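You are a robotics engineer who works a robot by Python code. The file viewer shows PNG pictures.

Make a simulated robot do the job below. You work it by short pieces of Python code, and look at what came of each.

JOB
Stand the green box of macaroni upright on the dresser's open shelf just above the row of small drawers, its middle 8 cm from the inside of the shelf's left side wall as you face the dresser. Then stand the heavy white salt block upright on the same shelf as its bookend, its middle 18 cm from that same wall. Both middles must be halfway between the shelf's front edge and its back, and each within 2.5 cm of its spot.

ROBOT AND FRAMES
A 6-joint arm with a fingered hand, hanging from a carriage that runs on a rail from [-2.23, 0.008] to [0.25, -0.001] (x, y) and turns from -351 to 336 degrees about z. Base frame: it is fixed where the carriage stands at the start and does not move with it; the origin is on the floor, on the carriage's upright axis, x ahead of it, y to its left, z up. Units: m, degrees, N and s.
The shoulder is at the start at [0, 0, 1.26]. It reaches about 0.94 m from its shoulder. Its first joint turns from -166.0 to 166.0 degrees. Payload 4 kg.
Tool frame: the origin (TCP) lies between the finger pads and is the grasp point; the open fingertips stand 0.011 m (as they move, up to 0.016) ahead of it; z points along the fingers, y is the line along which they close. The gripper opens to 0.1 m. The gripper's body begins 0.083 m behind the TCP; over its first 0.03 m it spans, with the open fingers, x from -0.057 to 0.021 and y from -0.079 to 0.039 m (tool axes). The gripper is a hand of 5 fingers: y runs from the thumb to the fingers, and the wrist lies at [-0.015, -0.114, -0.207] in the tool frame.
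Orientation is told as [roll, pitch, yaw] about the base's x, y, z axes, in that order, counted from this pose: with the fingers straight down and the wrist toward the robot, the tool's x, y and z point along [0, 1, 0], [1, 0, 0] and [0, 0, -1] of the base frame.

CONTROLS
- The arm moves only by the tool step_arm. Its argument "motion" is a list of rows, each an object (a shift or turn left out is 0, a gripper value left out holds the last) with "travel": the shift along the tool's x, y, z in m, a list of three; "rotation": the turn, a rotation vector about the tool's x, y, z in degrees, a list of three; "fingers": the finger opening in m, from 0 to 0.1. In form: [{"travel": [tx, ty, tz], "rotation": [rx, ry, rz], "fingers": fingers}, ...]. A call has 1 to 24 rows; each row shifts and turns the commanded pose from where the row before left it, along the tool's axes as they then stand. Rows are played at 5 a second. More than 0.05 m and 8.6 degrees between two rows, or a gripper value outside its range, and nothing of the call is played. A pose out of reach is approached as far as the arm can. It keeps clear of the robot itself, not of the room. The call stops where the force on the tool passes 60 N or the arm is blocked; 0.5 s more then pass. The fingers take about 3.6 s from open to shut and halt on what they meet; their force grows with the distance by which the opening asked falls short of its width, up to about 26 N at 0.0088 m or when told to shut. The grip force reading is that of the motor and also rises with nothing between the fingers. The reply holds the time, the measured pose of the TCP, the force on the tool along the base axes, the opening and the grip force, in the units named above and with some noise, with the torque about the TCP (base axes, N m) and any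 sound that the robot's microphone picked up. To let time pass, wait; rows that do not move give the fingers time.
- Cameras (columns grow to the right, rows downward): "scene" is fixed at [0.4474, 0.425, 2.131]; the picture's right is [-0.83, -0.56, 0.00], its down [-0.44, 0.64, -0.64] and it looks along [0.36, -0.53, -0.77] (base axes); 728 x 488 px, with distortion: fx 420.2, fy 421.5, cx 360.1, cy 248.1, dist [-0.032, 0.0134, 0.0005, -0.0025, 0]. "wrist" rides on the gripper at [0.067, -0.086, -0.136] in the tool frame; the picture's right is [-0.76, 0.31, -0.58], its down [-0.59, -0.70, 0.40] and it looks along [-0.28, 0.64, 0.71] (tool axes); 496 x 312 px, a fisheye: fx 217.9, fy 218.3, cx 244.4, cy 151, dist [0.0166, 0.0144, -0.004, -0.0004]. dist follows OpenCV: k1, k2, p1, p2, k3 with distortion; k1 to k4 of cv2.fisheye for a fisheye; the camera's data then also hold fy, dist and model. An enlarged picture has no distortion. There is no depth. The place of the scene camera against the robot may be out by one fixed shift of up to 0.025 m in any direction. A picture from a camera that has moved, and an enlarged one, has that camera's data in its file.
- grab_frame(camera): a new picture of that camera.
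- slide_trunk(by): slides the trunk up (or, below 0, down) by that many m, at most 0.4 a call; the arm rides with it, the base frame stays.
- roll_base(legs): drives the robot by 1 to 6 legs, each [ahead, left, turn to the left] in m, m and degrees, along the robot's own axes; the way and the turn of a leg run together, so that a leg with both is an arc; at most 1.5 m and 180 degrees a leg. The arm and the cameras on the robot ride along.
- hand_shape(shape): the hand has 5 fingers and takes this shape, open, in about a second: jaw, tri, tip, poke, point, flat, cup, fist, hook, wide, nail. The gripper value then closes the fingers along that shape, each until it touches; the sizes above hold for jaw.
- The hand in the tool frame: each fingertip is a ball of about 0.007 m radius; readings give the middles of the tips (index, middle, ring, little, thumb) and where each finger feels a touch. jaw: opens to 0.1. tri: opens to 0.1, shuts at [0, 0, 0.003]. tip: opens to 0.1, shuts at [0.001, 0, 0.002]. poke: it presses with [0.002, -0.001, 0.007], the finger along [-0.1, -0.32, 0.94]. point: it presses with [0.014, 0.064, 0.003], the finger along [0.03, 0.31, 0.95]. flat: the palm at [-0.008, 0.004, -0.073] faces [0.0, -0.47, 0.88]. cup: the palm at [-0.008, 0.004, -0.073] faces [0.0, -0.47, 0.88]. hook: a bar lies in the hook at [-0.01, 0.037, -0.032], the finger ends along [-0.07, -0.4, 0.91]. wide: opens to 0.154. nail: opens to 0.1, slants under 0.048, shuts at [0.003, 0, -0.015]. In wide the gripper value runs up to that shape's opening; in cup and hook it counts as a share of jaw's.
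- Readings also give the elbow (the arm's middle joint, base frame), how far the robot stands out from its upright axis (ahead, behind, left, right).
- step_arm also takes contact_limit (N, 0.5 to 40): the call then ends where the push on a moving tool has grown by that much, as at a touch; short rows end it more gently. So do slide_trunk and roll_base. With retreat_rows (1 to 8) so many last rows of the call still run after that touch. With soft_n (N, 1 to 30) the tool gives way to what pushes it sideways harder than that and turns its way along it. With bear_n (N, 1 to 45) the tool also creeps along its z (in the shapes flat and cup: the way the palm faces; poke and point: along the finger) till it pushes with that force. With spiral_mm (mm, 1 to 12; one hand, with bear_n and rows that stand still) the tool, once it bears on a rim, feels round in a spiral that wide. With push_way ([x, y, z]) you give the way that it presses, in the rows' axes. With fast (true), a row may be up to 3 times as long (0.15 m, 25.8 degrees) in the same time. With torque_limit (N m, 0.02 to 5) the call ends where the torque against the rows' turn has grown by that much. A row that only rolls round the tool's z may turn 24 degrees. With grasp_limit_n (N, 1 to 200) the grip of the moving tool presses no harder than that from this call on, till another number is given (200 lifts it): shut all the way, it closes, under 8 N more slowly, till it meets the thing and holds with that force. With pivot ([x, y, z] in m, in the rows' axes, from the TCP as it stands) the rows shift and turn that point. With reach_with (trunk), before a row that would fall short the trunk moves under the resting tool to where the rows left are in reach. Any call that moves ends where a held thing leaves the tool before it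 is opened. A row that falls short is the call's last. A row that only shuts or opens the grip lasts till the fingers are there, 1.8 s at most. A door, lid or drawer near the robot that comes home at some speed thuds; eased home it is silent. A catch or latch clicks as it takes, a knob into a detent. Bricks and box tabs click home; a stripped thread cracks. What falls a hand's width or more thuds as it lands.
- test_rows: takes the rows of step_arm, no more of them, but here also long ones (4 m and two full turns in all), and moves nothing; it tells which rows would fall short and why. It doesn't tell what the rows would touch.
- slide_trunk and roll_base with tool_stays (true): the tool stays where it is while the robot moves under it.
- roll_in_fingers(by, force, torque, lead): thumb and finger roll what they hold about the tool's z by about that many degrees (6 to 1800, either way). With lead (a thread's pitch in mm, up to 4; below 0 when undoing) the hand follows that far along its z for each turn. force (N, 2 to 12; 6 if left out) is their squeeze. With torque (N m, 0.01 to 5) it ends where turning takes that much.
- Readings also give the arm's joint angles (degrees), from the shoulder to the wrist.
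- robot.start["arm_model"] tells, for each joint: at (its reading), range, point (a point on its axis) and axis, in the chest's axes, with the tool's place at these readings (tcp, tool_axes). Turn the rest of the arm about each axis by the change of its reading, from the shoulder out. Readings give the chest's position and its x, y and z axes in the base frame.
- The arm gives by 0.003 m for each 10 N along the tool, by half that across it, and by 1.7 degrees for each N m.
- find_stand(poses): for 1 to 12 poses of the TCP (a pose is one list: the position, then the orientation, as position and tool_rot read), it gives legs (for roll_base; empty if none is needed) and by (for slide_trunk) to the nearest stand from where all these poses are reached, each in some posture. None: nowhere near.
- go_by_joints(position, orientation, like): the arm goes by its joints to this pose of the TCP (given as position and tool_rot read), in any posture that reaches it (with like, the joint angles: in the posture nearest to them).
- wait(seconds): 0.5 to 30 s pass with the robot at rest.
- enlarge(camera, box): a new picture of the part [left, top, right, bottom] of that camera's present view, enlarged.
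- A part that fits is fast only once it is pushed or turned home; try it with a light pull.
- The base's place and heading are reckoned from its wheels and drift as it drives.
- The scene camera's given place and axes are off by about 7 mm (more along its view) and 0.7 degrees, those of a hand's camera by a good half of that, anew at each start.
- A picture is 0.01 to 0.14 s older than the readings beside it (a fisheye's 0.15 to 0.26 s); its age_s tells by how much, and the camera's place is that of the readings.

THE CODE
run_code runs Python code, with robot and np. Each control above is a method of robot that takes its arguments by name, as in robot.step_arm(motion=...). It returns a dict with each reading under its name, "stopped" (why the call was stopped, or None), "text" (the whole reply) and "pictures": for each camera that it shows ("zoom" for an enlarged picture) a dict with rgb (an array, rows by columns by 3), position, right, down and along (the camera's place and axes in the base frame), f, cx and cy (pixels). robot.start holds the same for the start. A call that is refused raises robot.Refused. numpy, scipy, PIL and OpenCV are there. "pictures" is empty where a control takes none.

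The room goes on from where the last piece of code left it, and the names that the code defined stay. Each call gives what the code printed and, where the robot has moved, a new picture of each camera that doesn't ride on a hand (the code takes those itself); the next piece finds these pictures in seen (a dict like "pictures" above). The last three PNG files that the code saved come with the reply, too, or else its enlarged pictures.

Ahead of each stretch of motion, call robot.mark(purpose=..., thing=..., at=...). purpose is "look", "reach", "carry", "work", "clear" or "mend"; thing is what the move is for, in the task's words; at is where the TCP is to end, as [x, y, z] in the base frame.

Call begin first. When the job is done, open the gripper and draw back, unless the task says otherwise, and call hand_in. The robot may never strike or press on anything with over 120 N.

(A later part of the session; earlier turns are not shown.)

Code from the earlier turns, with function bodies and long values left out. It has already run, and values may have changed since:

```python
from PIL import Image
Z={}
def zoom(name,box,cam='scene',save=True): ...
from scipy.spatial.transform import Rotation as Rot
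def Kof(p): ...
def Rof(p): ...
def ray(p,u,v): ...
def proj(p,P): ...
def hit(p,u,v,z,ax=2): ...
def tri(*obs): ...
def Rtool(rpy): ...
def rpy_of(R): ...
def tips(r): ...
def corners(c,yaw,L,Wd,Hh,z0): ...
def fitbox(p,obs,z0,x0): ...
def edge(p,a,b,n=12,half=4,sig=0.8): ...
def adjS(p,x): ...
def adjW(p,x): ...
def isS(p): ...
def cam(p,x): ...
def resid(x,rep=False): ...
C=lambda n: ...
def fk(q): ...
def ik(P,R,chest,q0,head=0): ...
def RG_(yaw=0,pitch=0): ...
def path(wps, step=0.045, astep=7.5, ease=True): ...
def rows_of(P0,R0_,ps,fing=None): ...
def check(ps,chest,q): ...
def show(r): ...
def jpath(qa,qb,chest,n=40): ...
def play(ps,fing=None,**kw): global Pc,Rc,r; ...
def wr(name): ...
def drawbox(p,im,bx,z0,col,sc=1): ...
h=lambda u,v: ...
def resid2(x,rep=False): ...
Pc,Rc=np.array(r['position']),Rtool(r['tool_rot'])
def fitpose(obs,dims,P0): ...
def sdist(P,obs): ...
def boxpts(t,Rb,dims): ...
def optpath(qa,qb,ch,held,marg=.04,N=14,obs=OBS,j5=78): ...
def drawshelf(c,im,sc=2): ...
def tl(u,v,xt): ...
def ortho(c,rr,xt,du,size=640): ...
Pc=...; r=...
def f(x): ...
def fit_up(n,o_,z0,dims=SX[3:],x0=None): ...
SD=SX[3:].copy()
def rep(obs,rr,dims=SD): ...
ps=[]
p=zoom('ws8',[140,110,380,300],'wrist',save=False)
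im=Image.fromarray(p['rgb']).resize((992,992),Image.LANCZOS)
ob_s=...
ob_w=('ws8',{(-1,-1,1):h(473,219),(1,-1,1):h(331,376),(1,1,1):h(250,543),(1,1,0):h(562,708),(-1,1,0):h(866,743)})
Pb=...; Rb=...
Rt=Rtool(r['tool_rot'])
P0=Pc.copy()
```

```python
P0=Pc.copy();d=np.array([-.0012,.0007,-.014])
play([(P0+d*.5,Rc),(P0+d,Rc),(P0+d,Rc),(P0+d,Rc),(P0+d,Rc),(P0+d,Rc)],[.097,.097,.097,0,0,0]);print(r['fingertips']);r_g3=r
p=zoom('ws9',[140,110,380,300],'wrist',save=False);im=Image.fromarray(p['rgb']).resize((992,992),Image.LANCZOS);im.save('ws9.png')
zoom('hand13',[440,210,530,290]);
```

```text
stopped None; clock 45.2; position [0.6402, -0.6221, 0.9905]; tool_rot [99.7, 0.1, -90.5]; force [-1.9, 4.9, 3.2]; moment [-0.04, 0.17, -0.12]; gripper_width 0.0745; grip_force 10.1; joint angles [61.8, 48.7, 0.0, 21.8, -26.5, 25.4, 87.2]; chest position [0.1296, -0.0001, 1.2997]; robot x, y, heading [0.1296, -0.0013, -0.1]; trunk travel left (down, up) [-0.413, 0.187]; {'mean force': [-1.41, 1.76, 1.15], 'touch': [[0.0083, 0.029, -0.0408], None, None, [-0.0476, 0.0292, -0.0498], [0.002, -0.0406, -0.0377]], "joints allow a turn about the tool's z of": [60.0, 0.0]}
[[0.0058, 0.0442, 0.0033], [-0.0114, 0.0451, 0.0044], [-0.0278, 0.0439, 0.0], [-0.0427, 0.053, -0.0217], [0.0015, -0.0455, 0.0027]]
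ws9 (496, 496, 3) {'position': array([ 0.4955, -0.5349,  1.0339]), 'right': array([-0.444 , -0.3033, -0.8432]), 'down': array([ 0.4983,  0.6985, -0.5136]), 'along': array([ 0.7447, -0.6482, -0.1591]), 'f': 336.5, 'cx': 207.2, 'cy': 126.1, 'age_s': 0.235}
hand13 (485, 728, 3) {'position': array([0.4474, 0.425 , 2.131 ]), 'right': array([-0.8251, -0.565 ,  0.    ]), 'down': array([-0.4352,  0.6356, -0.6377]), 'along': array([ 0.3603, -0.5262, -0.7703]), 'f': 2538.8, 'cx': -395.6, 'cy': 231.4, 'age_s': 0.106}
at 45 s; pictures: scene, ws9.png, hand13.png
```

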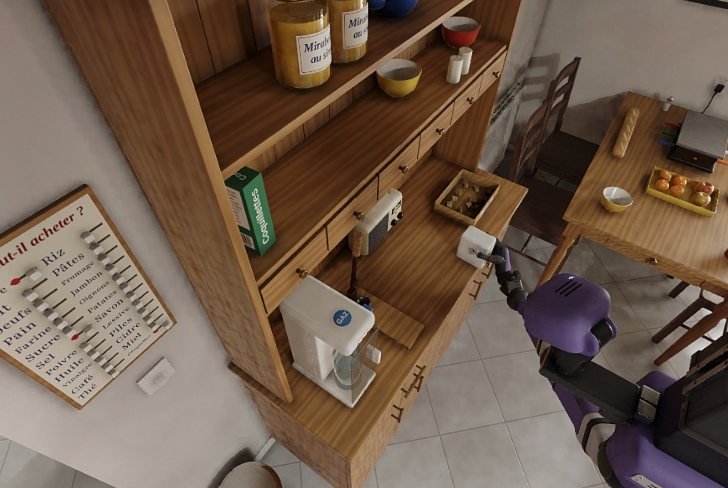

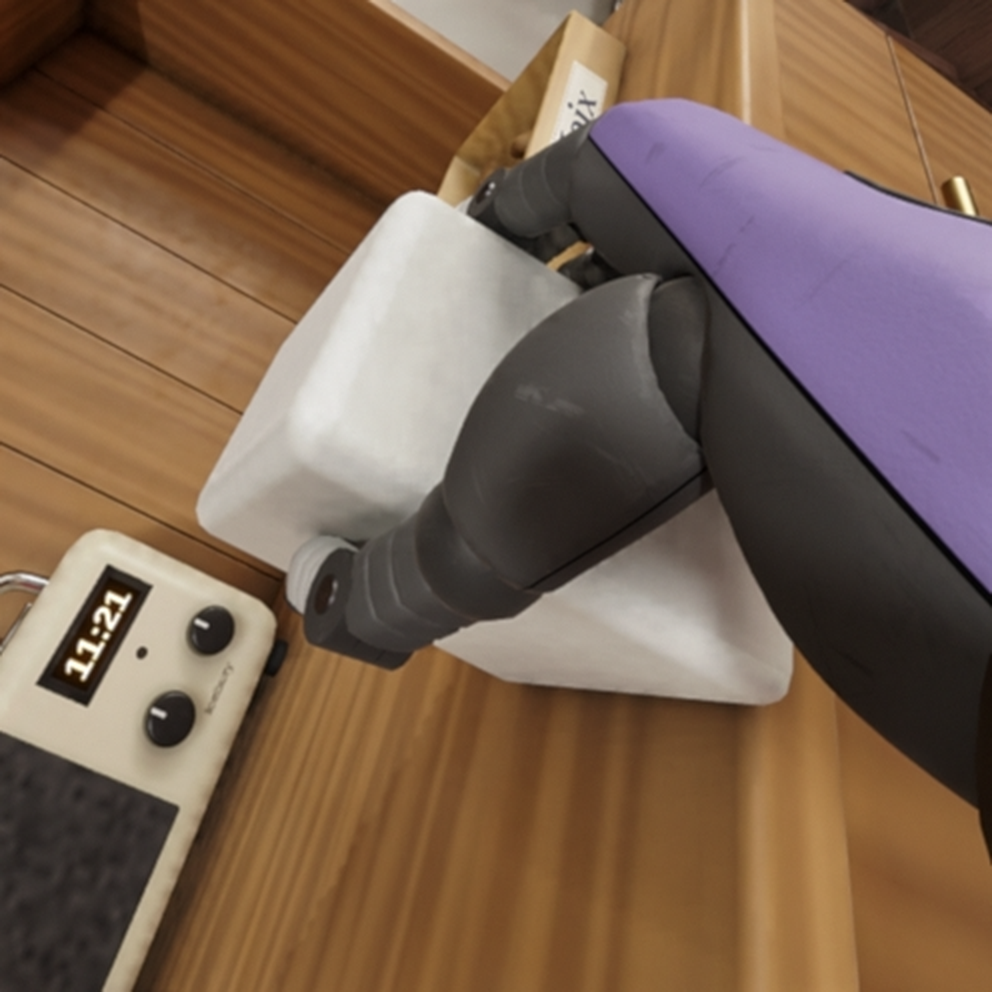

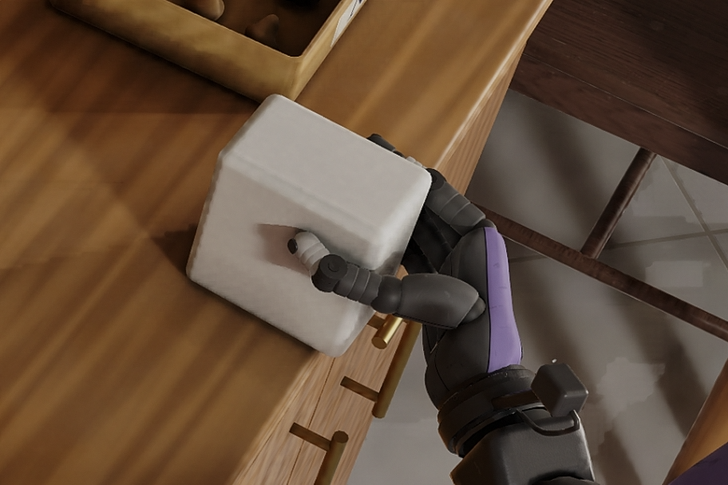

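```python
r=robot.wait(seconds=0.5);show(r);print(r['fingertips'])
```

```text
stopped None; clock 45.7; position [0.6403, -0.622, 0.9905]; tool_rot [99.7, 0.1, -90.3]; force [-2.7, 2.9, 2.9]; moment [0.07, 0.13, 0.06]; gripper_width 0.0744; grip_force 13.8; joint angles [61.9, 49.0, 0.0, 21.1, -26.9, 25.6, 87.1]; chest position [0.1296, -0.0003, 1.2997]; robot x, y, heading [0.1296, -0.0013, -0.1]; trunk travel left (down, up) [-0.413, 0.187]; {'mean force': [-1.91, 3.64, 2.77], 'touch': [[0.0082, 0.0292, -0.0408], None, None, [-0.0465, 0.0291, -0.0505], [0.0027, -0.0408, -0.0375]]}
[[0.0055, 0.0429, 0.0027], [-0.0112, 0.0412, 0.004], [-0.028, 0.043, 0.0006], [-0.0429, 0.052, -0.0202], [0.0008, -0.0434, 0.0032]]
at 46 s; pictures: scene
```

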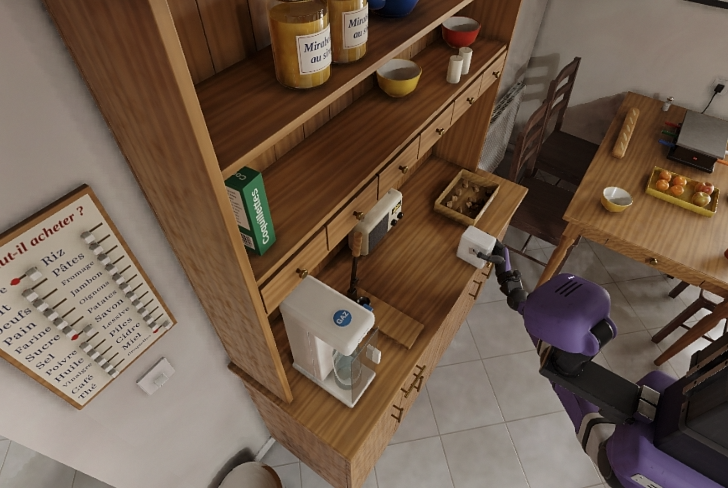

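```python
r=robot.wait(seconds=1.0);show(r);print(r['fingertips'])
```

```text
stopped None; clock 46.7; position [0.6391, -0.6212, 0.9912]; tool_rot [99.8, 0.0, -90.0]; force [-1.3, 1.1, 2.3]; moment [-0.12, 0.15, 0.31]; gripper_width 0.0683; grip_force 22.0; joint angles [62.0, 49.2, 0.0, 20.8, -27.4, 25.7, 86.8]; chest position [0.1297, -0.0004, 1.2996]; robot x, y, heading [0.1297, -0.0013, -0.1]; trunk travel left (down, up) [-0.413, 0.187]; {'mean force': [-1.71, 2.84, 2.58], 'touch': [[0.0089, 0.0305, -0.041], [-0.0107, 0.0332, 0.0034], None, [-0.047, 0.0302, -0.0498], [0.0003, -0.0375, 0.0032]]}
[[0.0062, 0.0398, 0.0044], [-0.0106, 0.0393, 0.0029], [-0.028, 0.043, 0.0006], [-0.045, 0.0526, -0.0209], [0.0008, -0.0432, 0.0035]]
at 47 s; pictures: scene
```

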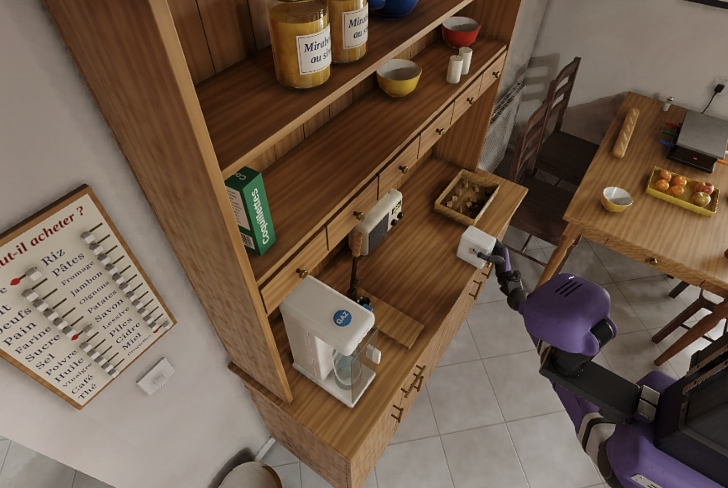

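```python
robot.mark(purpose='carry',thing='white salt block',at=[.956,-.008,1.57])
e_=Pc+np.array([.072,-.004,-.091]);ax=Rot.from_euler('z',-3,degrees=True).apply([0,1,0])
ps=[]
for t,dz in((0,0),(0,0),(.06,.002),(.25,.004),(.5,.005),(.75,.006),(.93,.009),(1,.015),(1,.023),(1,.031),(1,.036)):
    Rr=Rot.from_rotvec(np.radians(13)*t*ax);ps.append((e_+Rr.apply(Pc-e_)+[0,0,dz],Rr.as_matrix()@Rc))
play(ps);print(r['fingertips'])
p=zoom('ws10',[140,110,380,300],'wrist',save=False);im=Image.fromarray(p['rgb']).resize((992,992),Image.LANCZOS);im.save('ws10.png')
zoom('hand14',[440,200,530,280]);
```

```text
stopped None; clock 49.4; position [0.6616, -0.6214, 1.0371]; tool_rot [86.6, 0.8, -90.6]; force [0.6, 0.0, -18.8]; moment [-0.04, 0.03, -0.04]; gripper_width 0.0661; grip_force 26.2; joint angles [60.0, 42.4, 0.0, 51.9, -22.8, -7.0, 90.2]; chest position [0.1288, 0.0012, 1.3014]; robot x, y, heading [0.1297, -0.0013, -0.1]; trunk travel left (down, up) [-0.413, 0.187]; {'touch': [[0.0071, 0.0301, -0.0329], [-0.0103, 0.0353, 0.0044], None, [-0.0477, 0.0272, -0.0546], [-0.0079, -0.0366, 0.0026]], "joints allow a turn about the tool's z of": [70.0, -20.0]}
[[0.0052, 0.0409, 0.0049], [-0.0107, 0.0393, 0.0036], [-0.028, 0.043, 0.0006], [-0.0433, 0.0544, -0.0209], [-0.0082, -0.0414, 0.0031]]
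ws10 (496, 496, 3) {'position': array([ 0.5296, -0.5364,  1.1129]), 'right': array([-0.6236, -0.2898, -0.7261]), 'down': array([ 0.3702,  0.7086, -0.6007]), 'along': array([ 0.6885, -0.6434, -0.3346]), 'f': 336.5, 'cx': 207.2, 'cy': 126.1, 'age_s': 0.25}
hand14 (485, 728, 3) {'position': array([0.4474, 0.425 , 2.131 ]), 'right': array([-0.8251, -0.565 ,  0.    ]), 'down': array([-0.4352,  0.6356, -0.6377]), 'along': array([ 0.3603, -0.5262, -0.7703]), 'f': 2538.8, 'cx': -395.8, 'cy': 291.8, 'age_s': 0.121}
at 49 s; pictures: scene, ws10.png, hand14.png
```

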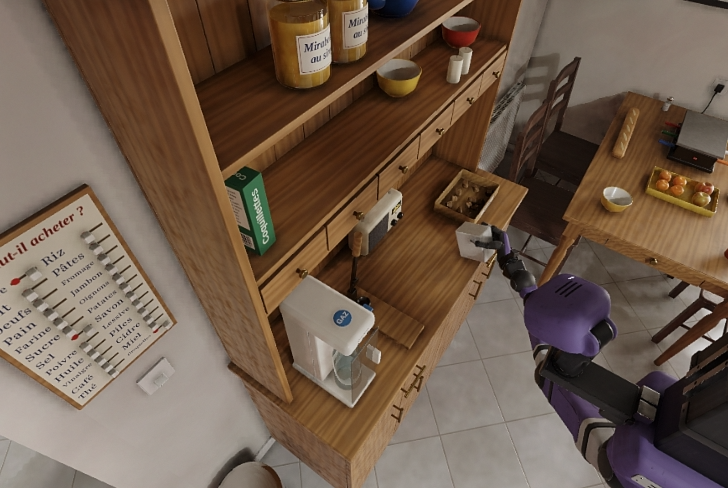

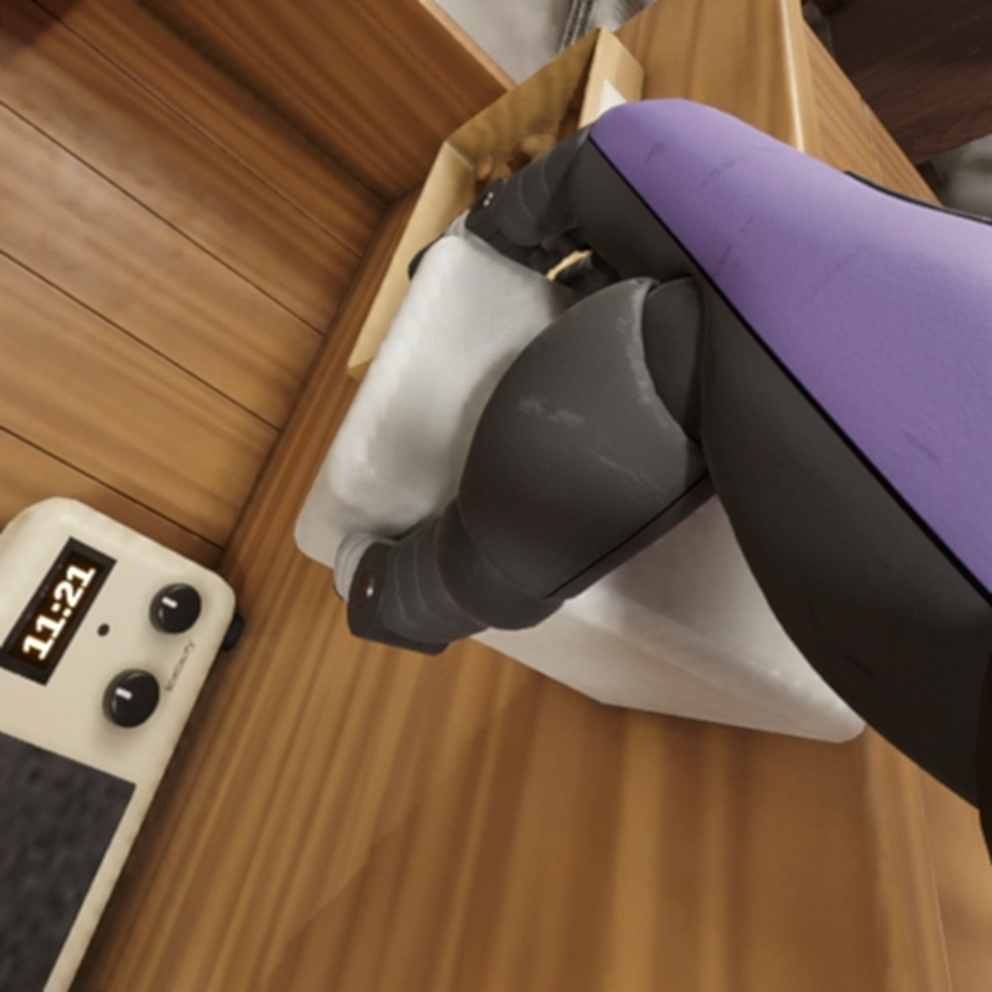

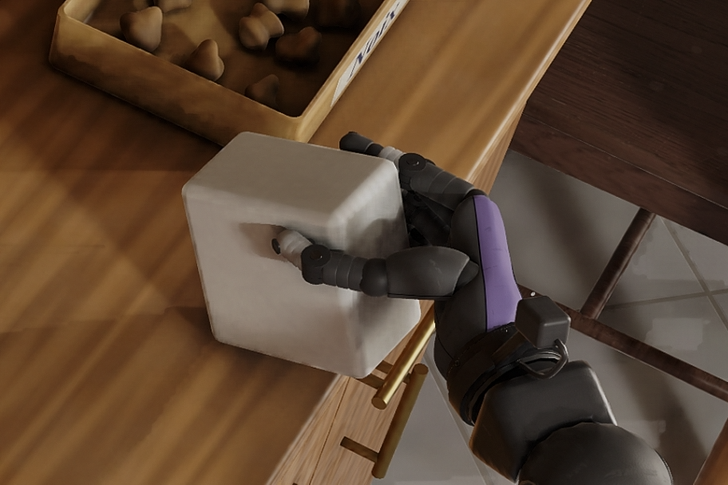

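```python
r_l=r
ob_s=('hand14',{(1,-1,1):(241,128),(-1,-1,1):(396,159),(-1,1,1):(336,226),(1,1,1):(179,189),(1,1,0):(214,340),(-1,1,0):(365,381)})
ob_w=('ws10',{(-1,-1,1):h(440,226),(1,1,1):h(289,547),(1,1,0):h(600,705),(-1,1,0):h(862,746)})
for obs in([ob_s],[ob_w],[ob_s,ob_w]): Pb,Rb=rep(obs,r)
ob_w9=('ws9',{(-1,-1,1):h(411,182),(1,1,1):h(190,520),(1,1,0):h(503,682),(-1,1,0):h(787,707),(1,-1,1):h(283,345)})
rep([ob_w9],r_g3);
Rt=Rtool(r['tool_rot'])
for j in(-1,1): print(Rt.T@(Pb+Rb@(np.array([-1,j,1])*SD/2)-r['position']))
for t_ in r['touch']:
    if t_: print(Rb.T@(r['position']+Rt@t_-Pb))
```

```text
[ 0.6594 -0.6282  0.9818] [-1.7 23.8 -8.4] 0.1 low z [0.9509 0.9491 0.9074 0.9056] in tool [-0.0552  0.0076  0.0011] thumb on block [-0.0209  0.0473  0.0441]
[ 0.6669 -0.6224  0.9809] [ 0.7 24.9 -7.7] 1.1 low z [0.9502 0.9509 0.9048 0.9055] in tool [-0.0557  0.0017  0.0086] thumb on block [-0.0276  0.0422  0.04  ]
[ 0.6664 -0.6223  0.9814] [ 0.6 24.9 -7.8] 1.3 low z [0.9506 0.9512 0.9053 0.9059] in tool [-0.0553  0.0016  0.0081] thumb on block [-0.027   0.0422  0.0399]
[ 0.66   -0.6201  0.9597] [ 0.4  0.4 -3.4] 0.9 low z [0.9013 0.9018 0.9005 0.9009] in tool [-0.0337 -0.0022  0.0143] thumb on block [-0.0198  0.0426  0.0324]
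[ 0.0187  0.0303 -0.0247]
[ 0.019  -0.0341 -0.0163]
[-0.0572 -0.0334  0.0447]
[-0.0158 -0.0337  0.0423]
[-0.0576 -0.0335 -0.0143]
[-0.027   0.0373  0.0402]
at 49 s; pictures: none, as the robot has not moved
```

```python
r=robot.wait(seconds=3.0);show(r);print(r['fingertips'])
p=zoom('ws11',[140,110,380,300],'wrist',save=False);im=Image.fromarray(p['rgb']).resize((992,992),Image.LANCZOS);im.save('ws11.png')
zoom('hand15',[440,200,530,280]);
def dif(a,b,name):
    A=Z[a]['rgb'].astype(float).mean(2);B=Z[b]['rgb'].astype(float).mean(2)
    Image.fromarray(np.dstack([A,B,B]).astype('uint8')).resize((992,992),Image.LANCZOS).save(name)
dif('ws10','ws11','dif.png')
```

```text
stopped None; clock 52.4; position [0.662, -0.6212, 1.0385]; tool_rot [86.8, 0.7, -90.5]; force [0.3, 0.1, -17.6]; moment [-0.01, 0.01, -0.01]; gripper_width 0.0665; grip_force 26.0; joint angles [60.0, 42.4, 0.0, 51.8, -22.7, -6.8, 90.2]; chest position [0.1288, 0.0012, 1.3014]; robot x, y, heading [0.1297, -0.0013, -0.1]; trunk travel left (down, up) [-0.413, 0.187]; {'mean force': [0.03, 0.05, -18.57], 'touch': [[0.006, 0.0329, -0.0182], [-0.0109, 0.0347, 0.0053], None, [-0.0473, 0.0277, -0.0555], [-0.0087, -0.0358, 0.0028]]}
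[[0.0052, 0.0409, 0.0049], [-0.0107, 0.0393, 0.0036], [-0.028, 0.043, 0.0006], [-0.0433, 0.0544, -0.0209], [-0.0082, -0.0401, 0.0027]]
ws11 (496, 496, 3) {'position': array([ 0.53  , -0.535 ,  1.1137]), 'right': array([-0.6229, -0.292 , -0.7257]), 'down': array([ 0.3714,  0.7061, -0.6029]), 'along': array([ 0.6885, -0.6451, -0.3314]), 'f': 336.5, 'cx': 207.2, 'cy': 126.1, 'age_s': 0.221}
hand15 (485, 728, 3) {'position': array([0.4474, 0.425 , 2.131 ]), 'right': array([-0.8251, -0.565 ,  0.    ]), 'down': array([-0.4352,  0.6356, -0.6377]), 'along': array([ 0.3603, -0.5262, -0.7703]), 'f': 2538.8, 'cx': -395.8, 'cy': 291.8, 'age_s': 0.125}
at 52 s; pictures: scene, ws11.png, hand15.png, dif.png
```

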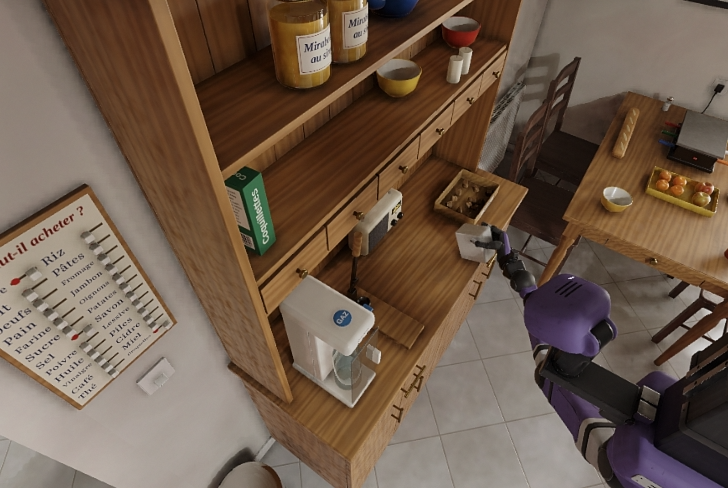

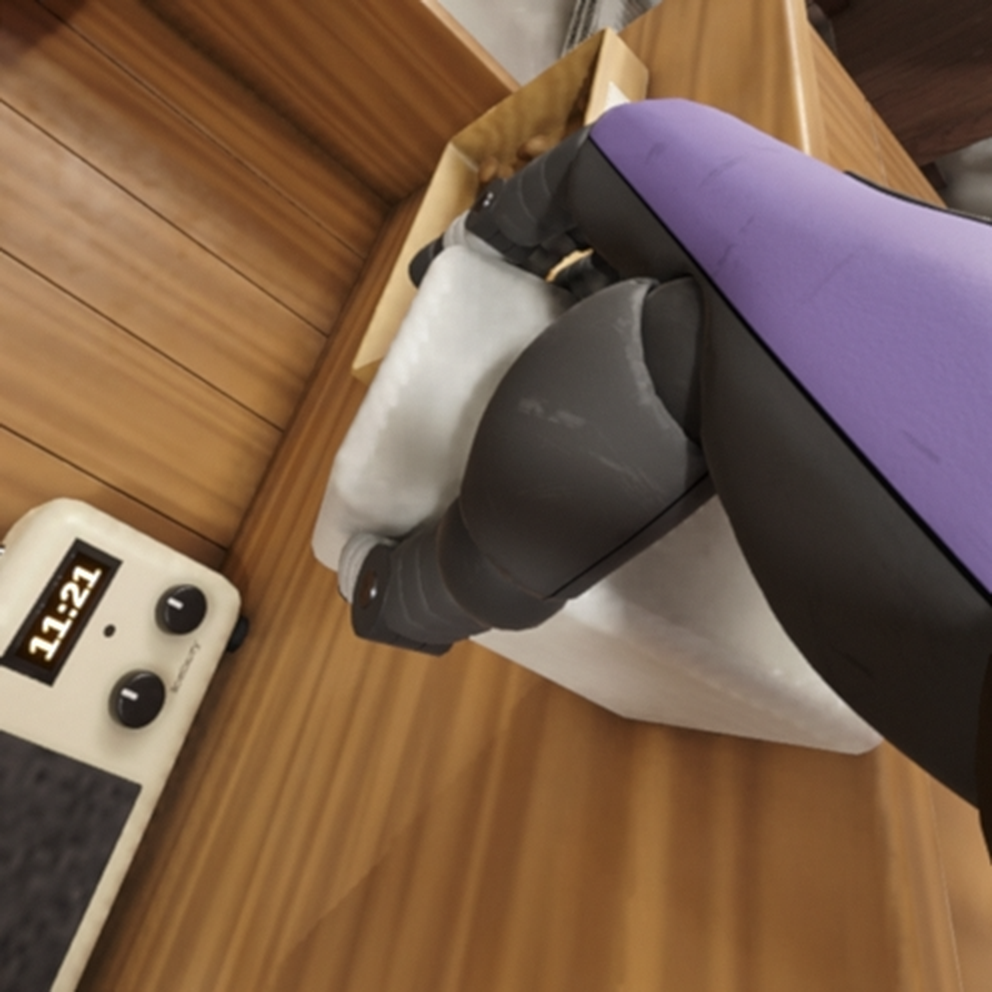

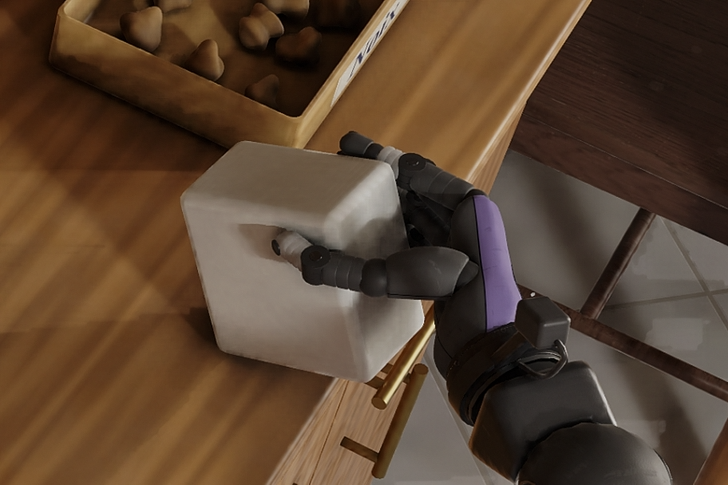

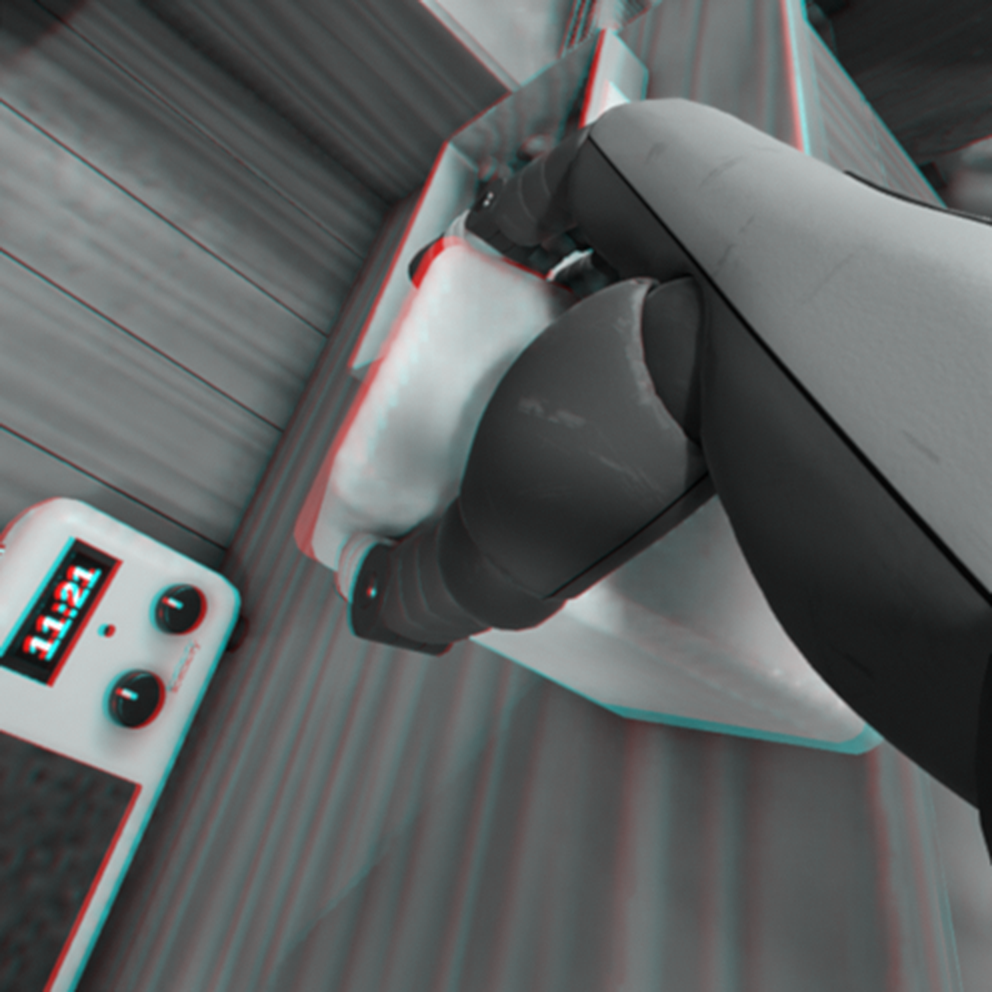

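```python
ob_s=('hand15',{(1,-1,1):(238,137),(-1,-1,1):(392,163),(-1,1,1):(333,229),(1,1,1):(178,197),(1,1,0):(219,350),(-1,1,0):(369,385)})
ob_w=('ws11',{(-1,-1,1):h(447,238),(1,1,1):h(307,554),(1,1,0):h(622,718),(-1,1,0):h(880,757)})
Pb,Rb=rep([ob_s,ob_w],r);fe=Pb+Rb@(np.array([1,0,-1])*SD/2);print('far edge',fe)
off=np.array(r['position'])-Pc;print(off)
ax=Rot.from_euler('z',-8,degrees=True).apply([0,1,0]);rel=fe-r['position']
ps=[]
for t in(.15,.45,.8,1):
    Rr=Rot.from_rotvec(-np.radians(14)*t*ax);ps.append((Pc+np.array([.014,0,-.005])*t,Rr.as_matrix()@Rc));print('edge',ps[-1][0]+off+Rr.apply(rel))
P1,R1=ps[-1];e1=P1+Rr.apply(rel);drop=e1[2]+off[2]-.8995
nod=Rot.from_matrix(Rb).as_euler('xyz',degrees=True)[1]-14;print(drop,nod)
for t,dz in((.1,drop),(.4,drop+.004),(.75,drop+.007),(1,drop+.010)):
    ps.append((e1+Rot.from_rotvec(-np.radians(nod)*t*ax).apply(P1-e1)-[0,0,dz],Rot.from_rotvec(np.radians(4)*t*ax).as_matrix()@R1))
ch=np.array(r['chest position']);check(ps,ch,r['joint angles'])
check([(np.array([.668,-.625,.967]),RG_(-9,0))],ch,r['joint angles'])
print(robot.test_rows(motion=rows_of(Pc,Rc,ps))['text'])
```

```text
[ 0.6654 -0.6211  0.978 ] [ 0.9 27.4 -8.1] 1.2 low z [0.9503 0.9513 0.9008 0.9017] in tool [-0.0602  0.0006  0.0068] thumb on block [-0.0299  0.0403  0.0431]
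far edge [ 0.6863 -0.6231  0.9013]
[ 0.0044 -0.001   0.0021]
edge [ 0.6933 -0.6238  0.9015]
edge [ 0.7073 -0.6252  0.9025]
edge [ 0.7234 -0.6268  0.9046]
edge [ 0.7324 -0.6276  0.9062]
0.006720678512157852 13.36662590481276
[ 0.66  -0.62   1.036] [ 60.  42.  50. -23.  -3.  90.] 0.0 elb [ 0.27 -0.24  1.05] w [ 0.45 -0.5   1.02]
[ 0.664 -0.62   1.034] [ 60.  44.  44. -22.   5.  91.] 0.0 elb [ 0.27 -0.24  1.06] w [ 0.46 -0.5   1.01]
[ 0.669 -0.62   1.032] [ 59.  47.  35. -22.  15.  91.] 0.0 elb [ 0.28 -0.25  1.07] w [ 0.47 -0.5   0.99]
[ 0.672 -0.62   1.031] [ 59.  50.  26. -22.  23.  90.] 0.0 elb [ 0.29 -0.26  1.09] w [ 0.47 -0.5   0.97]
[ 0.669 -0.62   1.023] [ 59.  51.  23. -23.  24.  89.] 0.0 elb [ 0.29 -0.26  1.09] w [ 0.47 -0.5   0.97]
[ 0.66  -0.619  1.015] [ 60.  48.  28. -23.  21.  89.] 0.0 elb [ 0.28 -0.26  1.08] w [ 0.46 -0.5   0.96]
[ 0.651 -0.617  1.006] [ 61.  45.  33. -24.  18.  89.] 0.0 elb [ 0.27 -0.25  1.07] w [ 0.45 -0.5   0.96]
[ 0.644 -0.616  0.998] [ 61.  44.  34. -24.  17.  89.] 0.0 elb [ 0.27 -0.25  1.06] w [ 0.44 -0.5   0.96]
[ 0.668 -0.625  0.967] [55. 44. 33. -9. 13. 88.] 0.0 elb [ 0.29 -0.23  1.06] w [ 0.48 -0.48  0.95]
every row is in reach
fingertips at the last pose, as now bent (base frame): [[0.65, -0.659, 1.006], [0.652, -0.658, 0.99], [0.651, -0.661, 0.973], [0.63, -0.672, 0.956], [0.651, -0.578, 0.991]]
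at 52 s; pictures: scene
```

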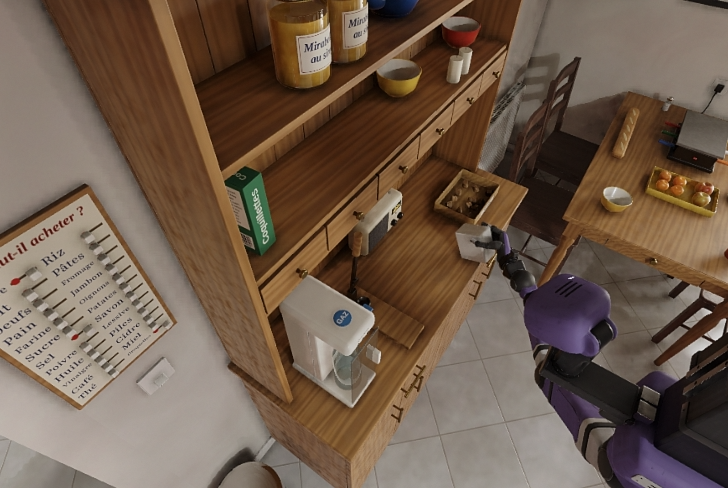

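```python
robot.mark(purpose='mend',thing='white salt block',at=(ps[-1][0]+off).tolist())
ps_dn=ps[4:]
play(ps[:4]);print(r['fingertips'])
p=zoom('ws12',[140,110,380,300],'wrist',save=False);im=Image.fromarray(p['rgb']).resize((992,992),Image.LANCZOS);im.save('ws12.png')
zoom('hand16',[440,200,530,280]);
```

```text
stopped None; clock 53.7; position [0.6744, -0.6221, 1.0329]; tool_rot [100.2, -1.2, -90.9]; force [-0.9, -0.7, -18.0]; moment [-0.05, 0.19, 0.0]; gripper_width 0.0665; grip_force 26.1; joint angles [58.1, 49.4, 0.0, 28.1, -21.2, 20.6, 90.7]; chest position [0.1288, 0.0012, 1.3013]; robot x, y, heading [0.1297, -0.0013, -0.1]; trunk travel left (down, up) [-0.413, 0.187]; {'touch': [[0.0068, 0.0324, -0.0178], [-0.0111, 0.0357, 0.0047], None, [-0.0466, 0.0251, -0.0569], [-0.0091, -0.0364, 0.0021]], "joints allow a turn about the tool's z of": [60.0, 0.0]}
[[0.0052, 0.0409, 0.0049], [-0.0107, 0.0393, 0.0036], [-0.028, 0.043, 0.0006], [-0.0433, 0.0544, -0.0209], [-0.0082, -0.0401, 0.0027]]
ws12 (496, 496, 3) {'position': array([ 0.5294, -0.5331,  1.0718]), 'right': array([-0.4415, -0.318 , -0.839 ]), 'down': array([ 0.5069,  0.6832, -0.5257]), 'along': array([ 0.7404, -0.6573, -0.1405]), 'f': 336.5, 'cx': 207.2, 'cy': 126.1, 'age_s': 0.229}
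hand16 (485, 728, 3) {'position': array([0.4474, 0.425 , 2.131 ]), 'right': array([-0.8251, -0.565 ,  0.    ]), 'down': array([-0.4352,  0.6356, -0.6377]), 'along': array([ 0.3603, -0.5262, -0.7703]), 'f': 2538.8, 'cx': -395.8, 'cy': 291.8, 'age_s': 0.1}
at 54 s; pictures: scene, ws12.png, hand16.png
```

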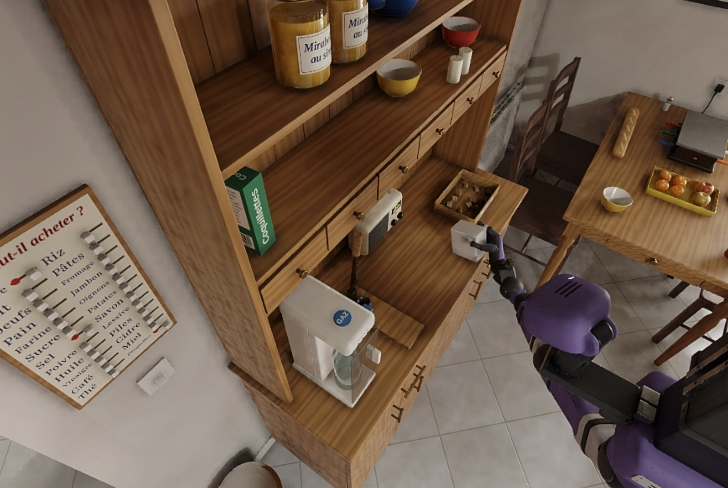

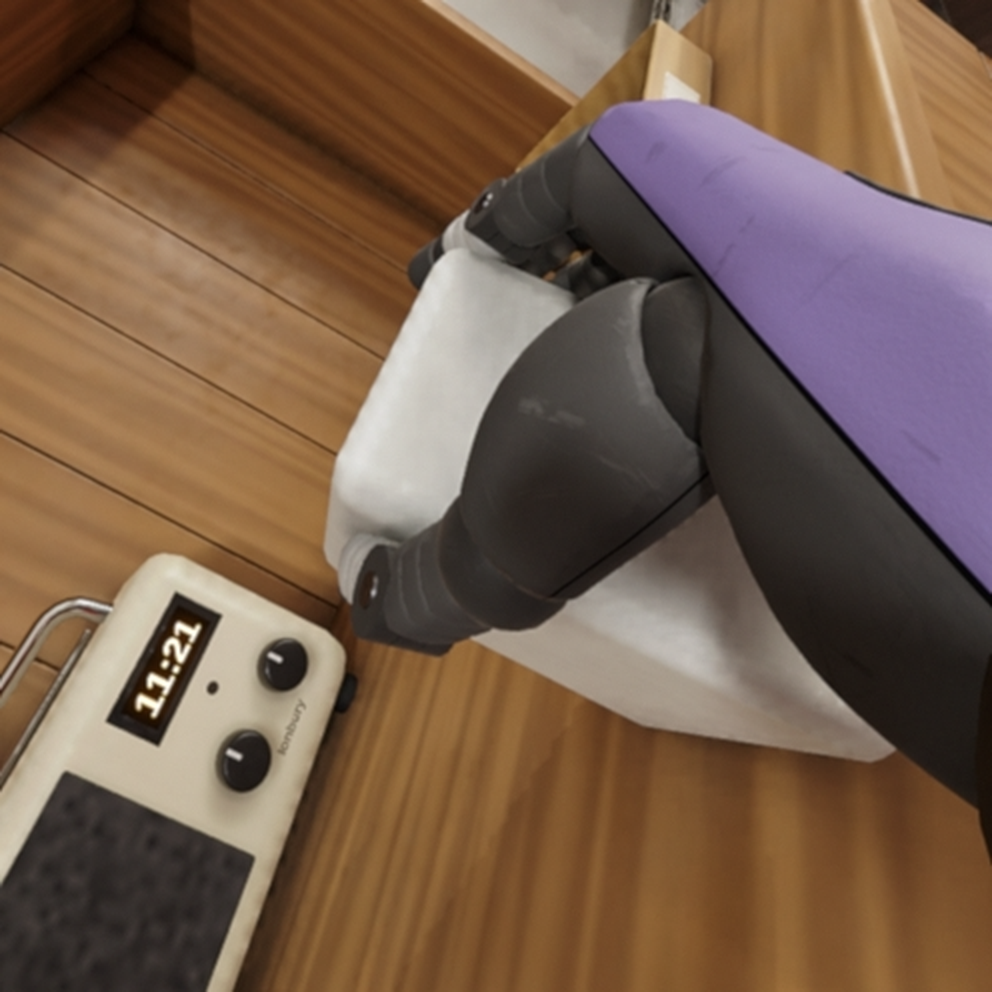

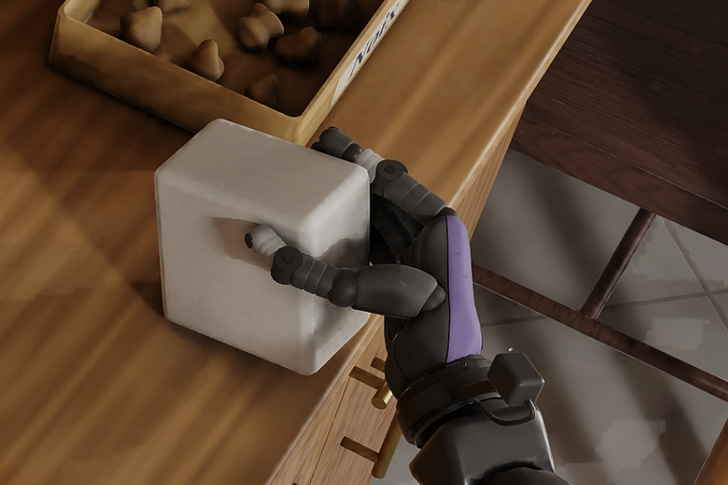

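```python
ob_s=('hand16',{(1,-1,1):(215,115),(-1,-1,1):(371,168),(-1,1,1):(310,231),(1,1,1):(153,171),(1,1,0):(163,319),(-1,1,0):(313,379)})
ob_w=('ws12',{(-1,-1,1):h(447,241),(1,1,1):h(318,556),(1,1,0):h(640,726),(-1,1,0):h(894,764)})
Pb,Rb=rep([ob_s,ob_w],r);fe=Pb+Rb@(np.array([1,0,-1])*SD/2);print('far edge',fe)
e1=Pc+fe-r['position'];drop=max(0,fe[2]-.8995);nod=Rot.from_matrix(Rb).as_euler('xyz',degrees=True)[1]
ps=[]
for t,dz in((.06,drop+.001),(.3,drop+.004),(.6,drop+.006),(.87,drop+.008),(1,drop+.010)):
    ps.append((e1+Rot.from_rotvec(-np.radians(nod)*t*ax).apply(Pc-e1)-[0,0,dz],Rot.from_rotvec(np.radians(3)*t*ax).as_matrix()@Rc))
print(drop,nod,ps[-1][0])
if fe[0]>.715:
    play(ps);print(r['fingertips'])
    p=zoom('ws13',[140,110,380,300],'wrist',save=False);im=Image.fromarray(p['rgb']).resize((992,992),Image.LANCZOS);im.save('ws13.png')
    zoom('hand17',[440,210,530,290]);
```

```text
[ 0.6896 -0.6238  0.9725] [ 1.2 16.3 -8.9] 1.0 low z [0.9308 0.9321 0.9006 0.9018] in tool [-0.0621  0.0002  0.0043] thumb on block [-0.0307  0.0404  0.0443]
far edge [ 0.7246 -0.6281  0.9012]
0.0016948040070997594 16.31393386531071 [ 0.637  -0.6153  1.0002]
stopped None; clock 55.6; position [0.6416, -0.6184, 1.0084]; tool_rot [98.5, -1.3, -90.3]; force [-2.0, 4.8, 0.2]; moment [0.11, -0.17, 0.0]; gripper_width 0.0661; grip_force 25.7; joint angles [61.6, 43.4, 0.0, 36.2, -25.2, 17.1, 89.7]; chest position [0.1308, 0.0009, 1.2998]; robot x, y, heading [0.1296, -0.0013, -0.1]; trunk travel left (down, up) [-0.413, 0.187]; {'touch': [[0.0081, 0.0321, -0.0217], [-0.0113, 0.0336, 0.0041], None, None, [-0.0049, -0.0363, 0.003]], "joints allow a turn about the tool's z of": [70.0, 0.0]}
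[[0.0055, 0.0403, 0.0044], [-0.0107, 0.0393, 0.0036], [-0.028, 0.043, 0.0006], [-0.0427, 0.0508, -0.0198], [-0.0051, -0.0407, 0.0028]]
ws13 (496, 496, 3) {'position': array([ 0.4951, -0.5312,  1.0535]), 'right': array([-0.4592, -0.3219, -0.828 ]), 'down': array([ 0.4851,  0.6899, -0.5373]), 'along': array([ 0.7442, -0.6484, -0.1607]), 'f': 336.5, 'cx': 207.2, 'cy': 126.1, 'age_s': 0.231}
hand17 (485, 728, 3) {'position': array([0.4474, 0.425 , 2.131 ]), 'right': array([-0.8251, -0.565 ,  0.    ]), 'down': array([-0.4352,  0.6356, -0.6377]), 'along': array([ 0.3603, -0.5262, -0.7703]), 'f': 2538.8, 'cx': -395.6, 'cy': 231.4, 'age_s': 0.102}
at 56 s; pictures: scene, ws13.png, hand17.png
```

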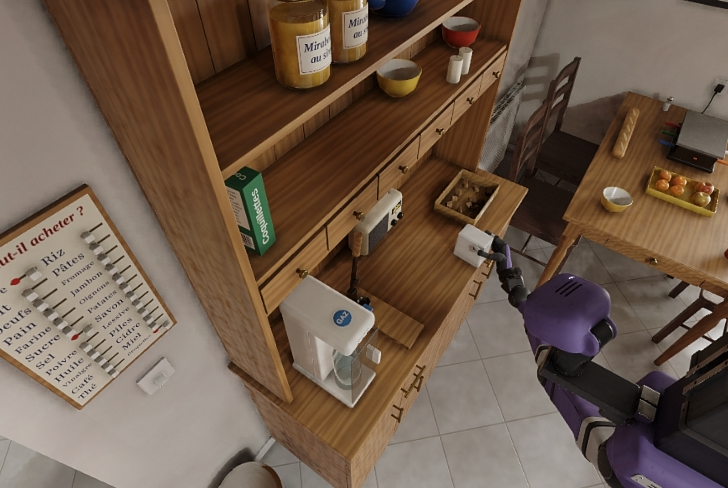

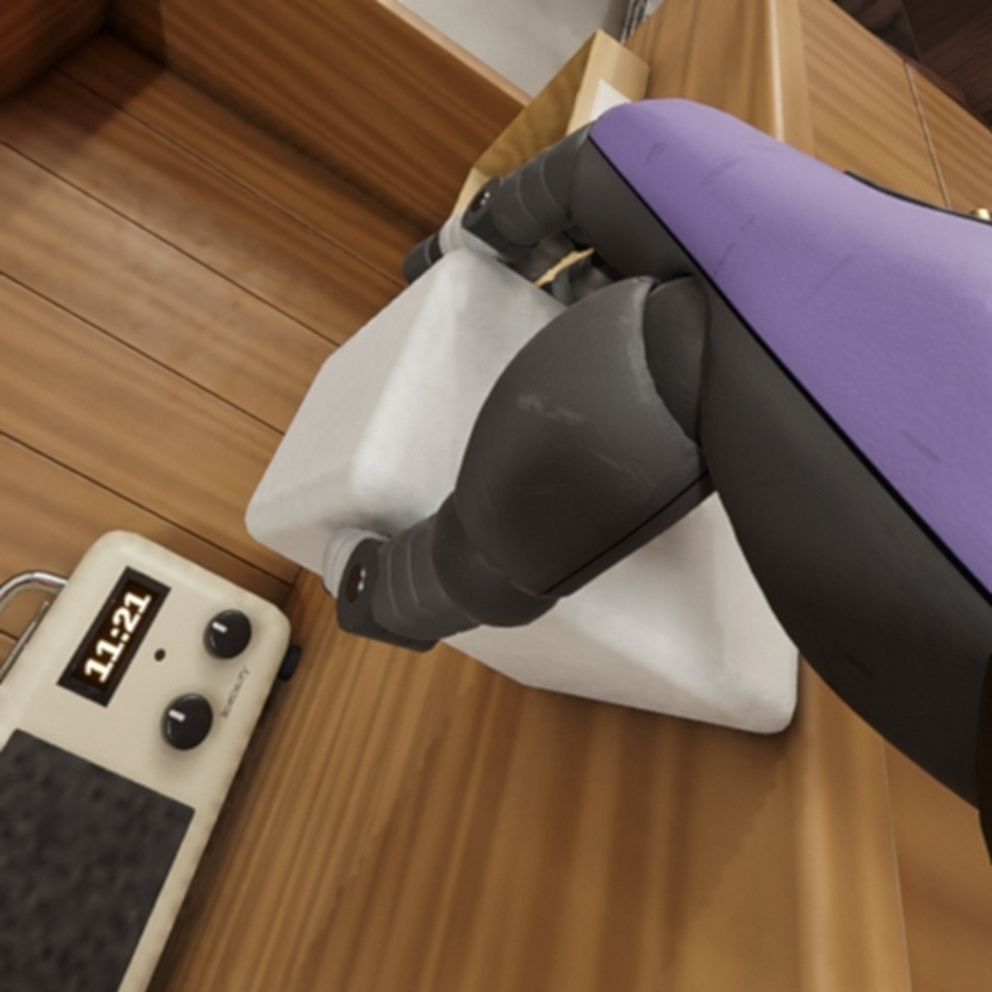

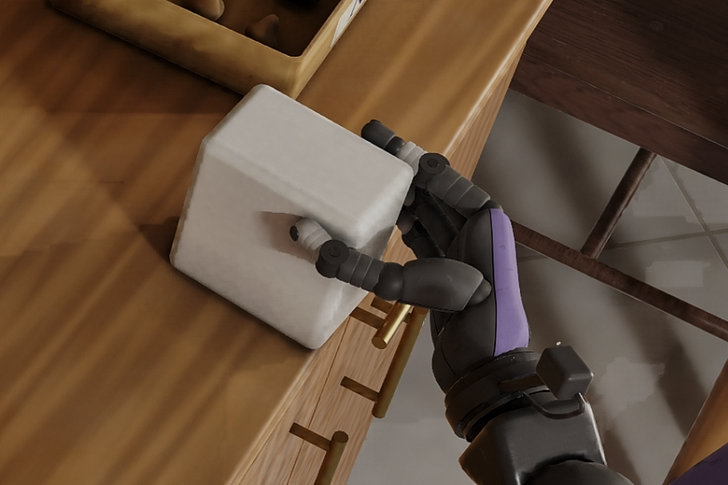

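```python
ob_s=('hand17',{(1,-1,1):(259,80),(-1,-1,1):(416,166),(-1,1,1):(362,224),(1,1,1):(202,138),(1,1,0):(166,263),(-1,1,0):(316,355)})
ob_w=('ws13',{(-1,-1,1):h(464,242),(1,-1,1):h(324,361),(1,1,1):h(238,528),(1,1,0):h(525,686),(-1,1,0):h(793,736)})
for obs in([ob_s],[ob_w],[ob_s,ob_w]): Pb,Rb=rep(obs,r)
yb=Rot.from_matrix(Rb).as_euler('xyz',degrees=True)[2]
# in the first grip the fitted middle lay 0.016 ahead of the TCP and on its line
Rg3=RG_(yb+.5,0);Pg3=np.r_[Pb[:2],.969]-Rg3[:,2]*.0165;print(yb,Pg3,np.array(r['position'])-Pc)
def RH_(yaw,pitch,roll): return RG_(yaw,pitch)@Rot.from_euler('z',roll,degrees=True).as_matrix()
print('gravity in tool',RH_(0,-50,25).T@[0,0,-1])
ch3=np.array([.13,0,1.26])
lift=[(Pg3+[dx,dy,dz],RH_(yw,-th,ro)) for dx,dy,dz,yw,th,ro in[(0,0,.005,yb,4,0),(-.001,0,.014,yb,11.5,0),(-.002,0,.027,yb,19.5,0),(0,.003,.048,yb,27.5,1),(.001,.008,.074,yb,34.5,5),(.002,.014,.10,yb,41,10),(.003,.02,.122,yb,46,16),(.004,.025,.136,yb,49,22),(.004,.027,.14,yb,50,25)]]
check([(Pg3,Rg3)]+lift,ch3,r['joint angles'])
low=np.array([[-.056,y,z] for y,z in((.055,-.02),(.04,-.04),(.03,-.06),(.01,-.07),(.02,-.085),(-.02,-.08),(0,-.105),(-.05,-.095),(-.03,-.125))]+[[-.062,-.055,-.13],[-.062,-.075,-.155],[-.06,-.1,-.14],[-.06,-.04,-.18],[-.07,-.114,-.207]])
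CT=[((.612,-1.2,.86),(1.1,.22,.9005)),((.585,-1.2,0),(1.1,.22,.84))]
print([round(float(sdist(p_+low@r_.T,CT).min()),3) for p_,r_ in [(Pg3,Rg3)]+lift])
```

```text
[ 0.664  -0.6308  0.9537] [ 2.1  0.6 -6.1] 0.1 low z [0.8945 0.8969 0.8935 0.8959] in tool [-0.0577  0.011   0.0141] thumb on block [-0.0247  0.0525  0.047 ]
[ 0.6698 -0.6214  0.9594] [ 0.   0.3 -5.7] 0.4 low z [0.9011 0.9011 0.9006 0.9006] in tool [-0.0527  0.0017  0.0207] thumb on block [-0.0289  0.0409  0.0433]
[ 0.6692 -0.6212  0.9597] [ 0.   0.2 -5.7] 1.0 low z [0.9014 0.9014 0.901  0.901 ] in tool [-0.0523  0.0016  0.0201] thumb on block [-0.0283  0.0408  0.043 ]
-5.722595166994123 [ 0.6528 -0.6197  0.969 ] [ 0.0046 -0.0031  0.0082]
gravity in tool [-0.5826  0.2717 -0.766 ]
[ 0.653 -0.62   0.969] [ 58.  39.  51. -16.   0.  90.] 0.0 elb [ 0.27 -0.22  0.99] w [ 0.46 -0.49  0.95]
[ 0.653 -0.62   0.974] [ 58.  39.  48. -15.   6.  92.] 0.0 elb [ 0.27 -0.22  1.  ] w [ 0.46 -0.49  0.94]
[ 0.652 -0.62   0.983] [ 57.  41.  42. -14.  16.  95.] 0.0 elb [ 0.28 -0.23  1.  ] w [ 0.46 -0.49  0.93]
[ 0.651 -0.62   0.996] [ 57.  44.  33. -13.  28.  99.] 0.0 elb [ 0.29 -0.24  1.02] w [ 0.47 -0.49  0.91]
[ 0.653 -0.617  1.017] [ 55.  48.  26. -11.  37. 105.] 0.0 elb [ 0.3  -0.25  1.04] w [ 0.49 -0.49  0.91]
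[ 0.654 -0.612  1.043] [ 54.  46.  31.  -8.  37. 114.] 0.0 elb [ 0.31 -0.24  1.03] w [ 0.5  -0.48  0.92]
[ 0.655 -0.606  1.069] [ 52.  45.  36.  -6.  35. 123.] 0.0 elb [ 0.31 -0.23  1.02] w [ 0.51 -0.48  0.94]
[ 0.656 -0.6    1.091] [ 52.  43.  42.  -6.  32. 131.] 0.0 elb [ 0.31 -0.22  1.02] w [ 0.51 -0.47  0.95]
[ 0.657 -0.595  1.105] [ 52.  42.  47.  -7.  28. 137.] 0.0 elb [ 0.3  -0.22  1.01] w [ 0.51 -0.47  0.97]
[ 0.657 -0.593  1.109] [ 52.  42.  49.  -9.  26. 139.] 0.0 elb [ 0.3  -0.22  1.01] w [ 0.51 -0.47  0.97]
[0.012, 0.015, 0.019, 0.021, 0.027, 0.035, 0.046, 0.051, 0.055, 0.059]
at 56 s; pictures: none, as the robot has not moved
```

```python
robot.mark(purpose='mend',thing='white salt block',at=Pg3.tolist())
play([(Pc,Rc)],0.1)
r=robot.slide_trunk(by=-0.04);show(r)
def sync(n=4):
    global Pc,Rc
    ps_=[];rs=[]
    for i in range(n):
        g=robot.grab_frame(camera='wrist')
        if 'position' in g: ps_.append(g['position']);rs.append(Rtool(g['tool_rot']))
    if not ps_: ps_=[r['position']];rs=[Rtool(r['tool_rot'])]
    Pc=np.mean(ps_,0);Rc=Rot.from_matrix(rs).mean().as_matrix();print('sync',len(ps_),Pc,np.std(ps_,0))
sync()
p=zoom('ws14',[140,110,380,300],'wrist',save=False);im=Image.fromarray(p['rgb']).resize((992,992),Image.LANCZOS);drawbox(C('ws14'),im,np.r_[Pb[:2],yb,SD],.901,'blue',2);im.save('ws14.png')
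```

```text
stopped None; clock 58.5; position [0.64, -0.6189, 1.0108]; tool_rot [99.5, -0.4, -90.1]; force [0.9, 0.6, 0.7]; moment [-0.03, 0.0, 0.0]; gripper_width 0.0991; grip_force 0.1; joint angles [61.6, 43.4, 0.0, 36.2, -25.2, 17.1, 90.9]; chest position [0.131, 0.0006, 1.2997]; robot x, y, heading [0.1297, -0.0013, -0.1]; trunk travel left (down, up) [-0.413, 0.187]; {'mean force': [-0.2, 0.22, -1.63], "joints allow a turn about the tool's z of": [70.0, -10.0]}
stopped None; clock 59.6; position [0.6406, -0.6187, 0.9707]; tool_rot [99.5, -0.4, -90.1]; force [-0.7, 0.0, -0.1]; moment [0.0, -0.02, -0.01]; gripper_width 0.0987; grip_force 0.1; joint angles [61.6, 43.3, 0.0, 36.5, -25.2, 17.0, 91.0]; chest position [0.1293, -0.0011, 1.2601]; robot x, y, heading [0.1297, -0.0013, -0.1]; trunk travel left (down, up) [-0.373, 0.227]; {}
sync 1 [ 0.6406 -0.6187  0.9707] [0. 0. 0.]
ws14 (496, 496, 3) {'position': array([ 0.4952, -0.5314,  1.0142]), 'right': array([-0.4467, -0.3115, -0.8387]), 'down': array([ 0.4912,  0.6982, -0.5209]), 'along': array([ 0.7478, -0.6446, -0.1589]), 'f': 336.5, 'cx': 207.2, 'cy': 126.1, 'age_s': 0.243}
at 60 s; pictures: scene, ws14.png
```

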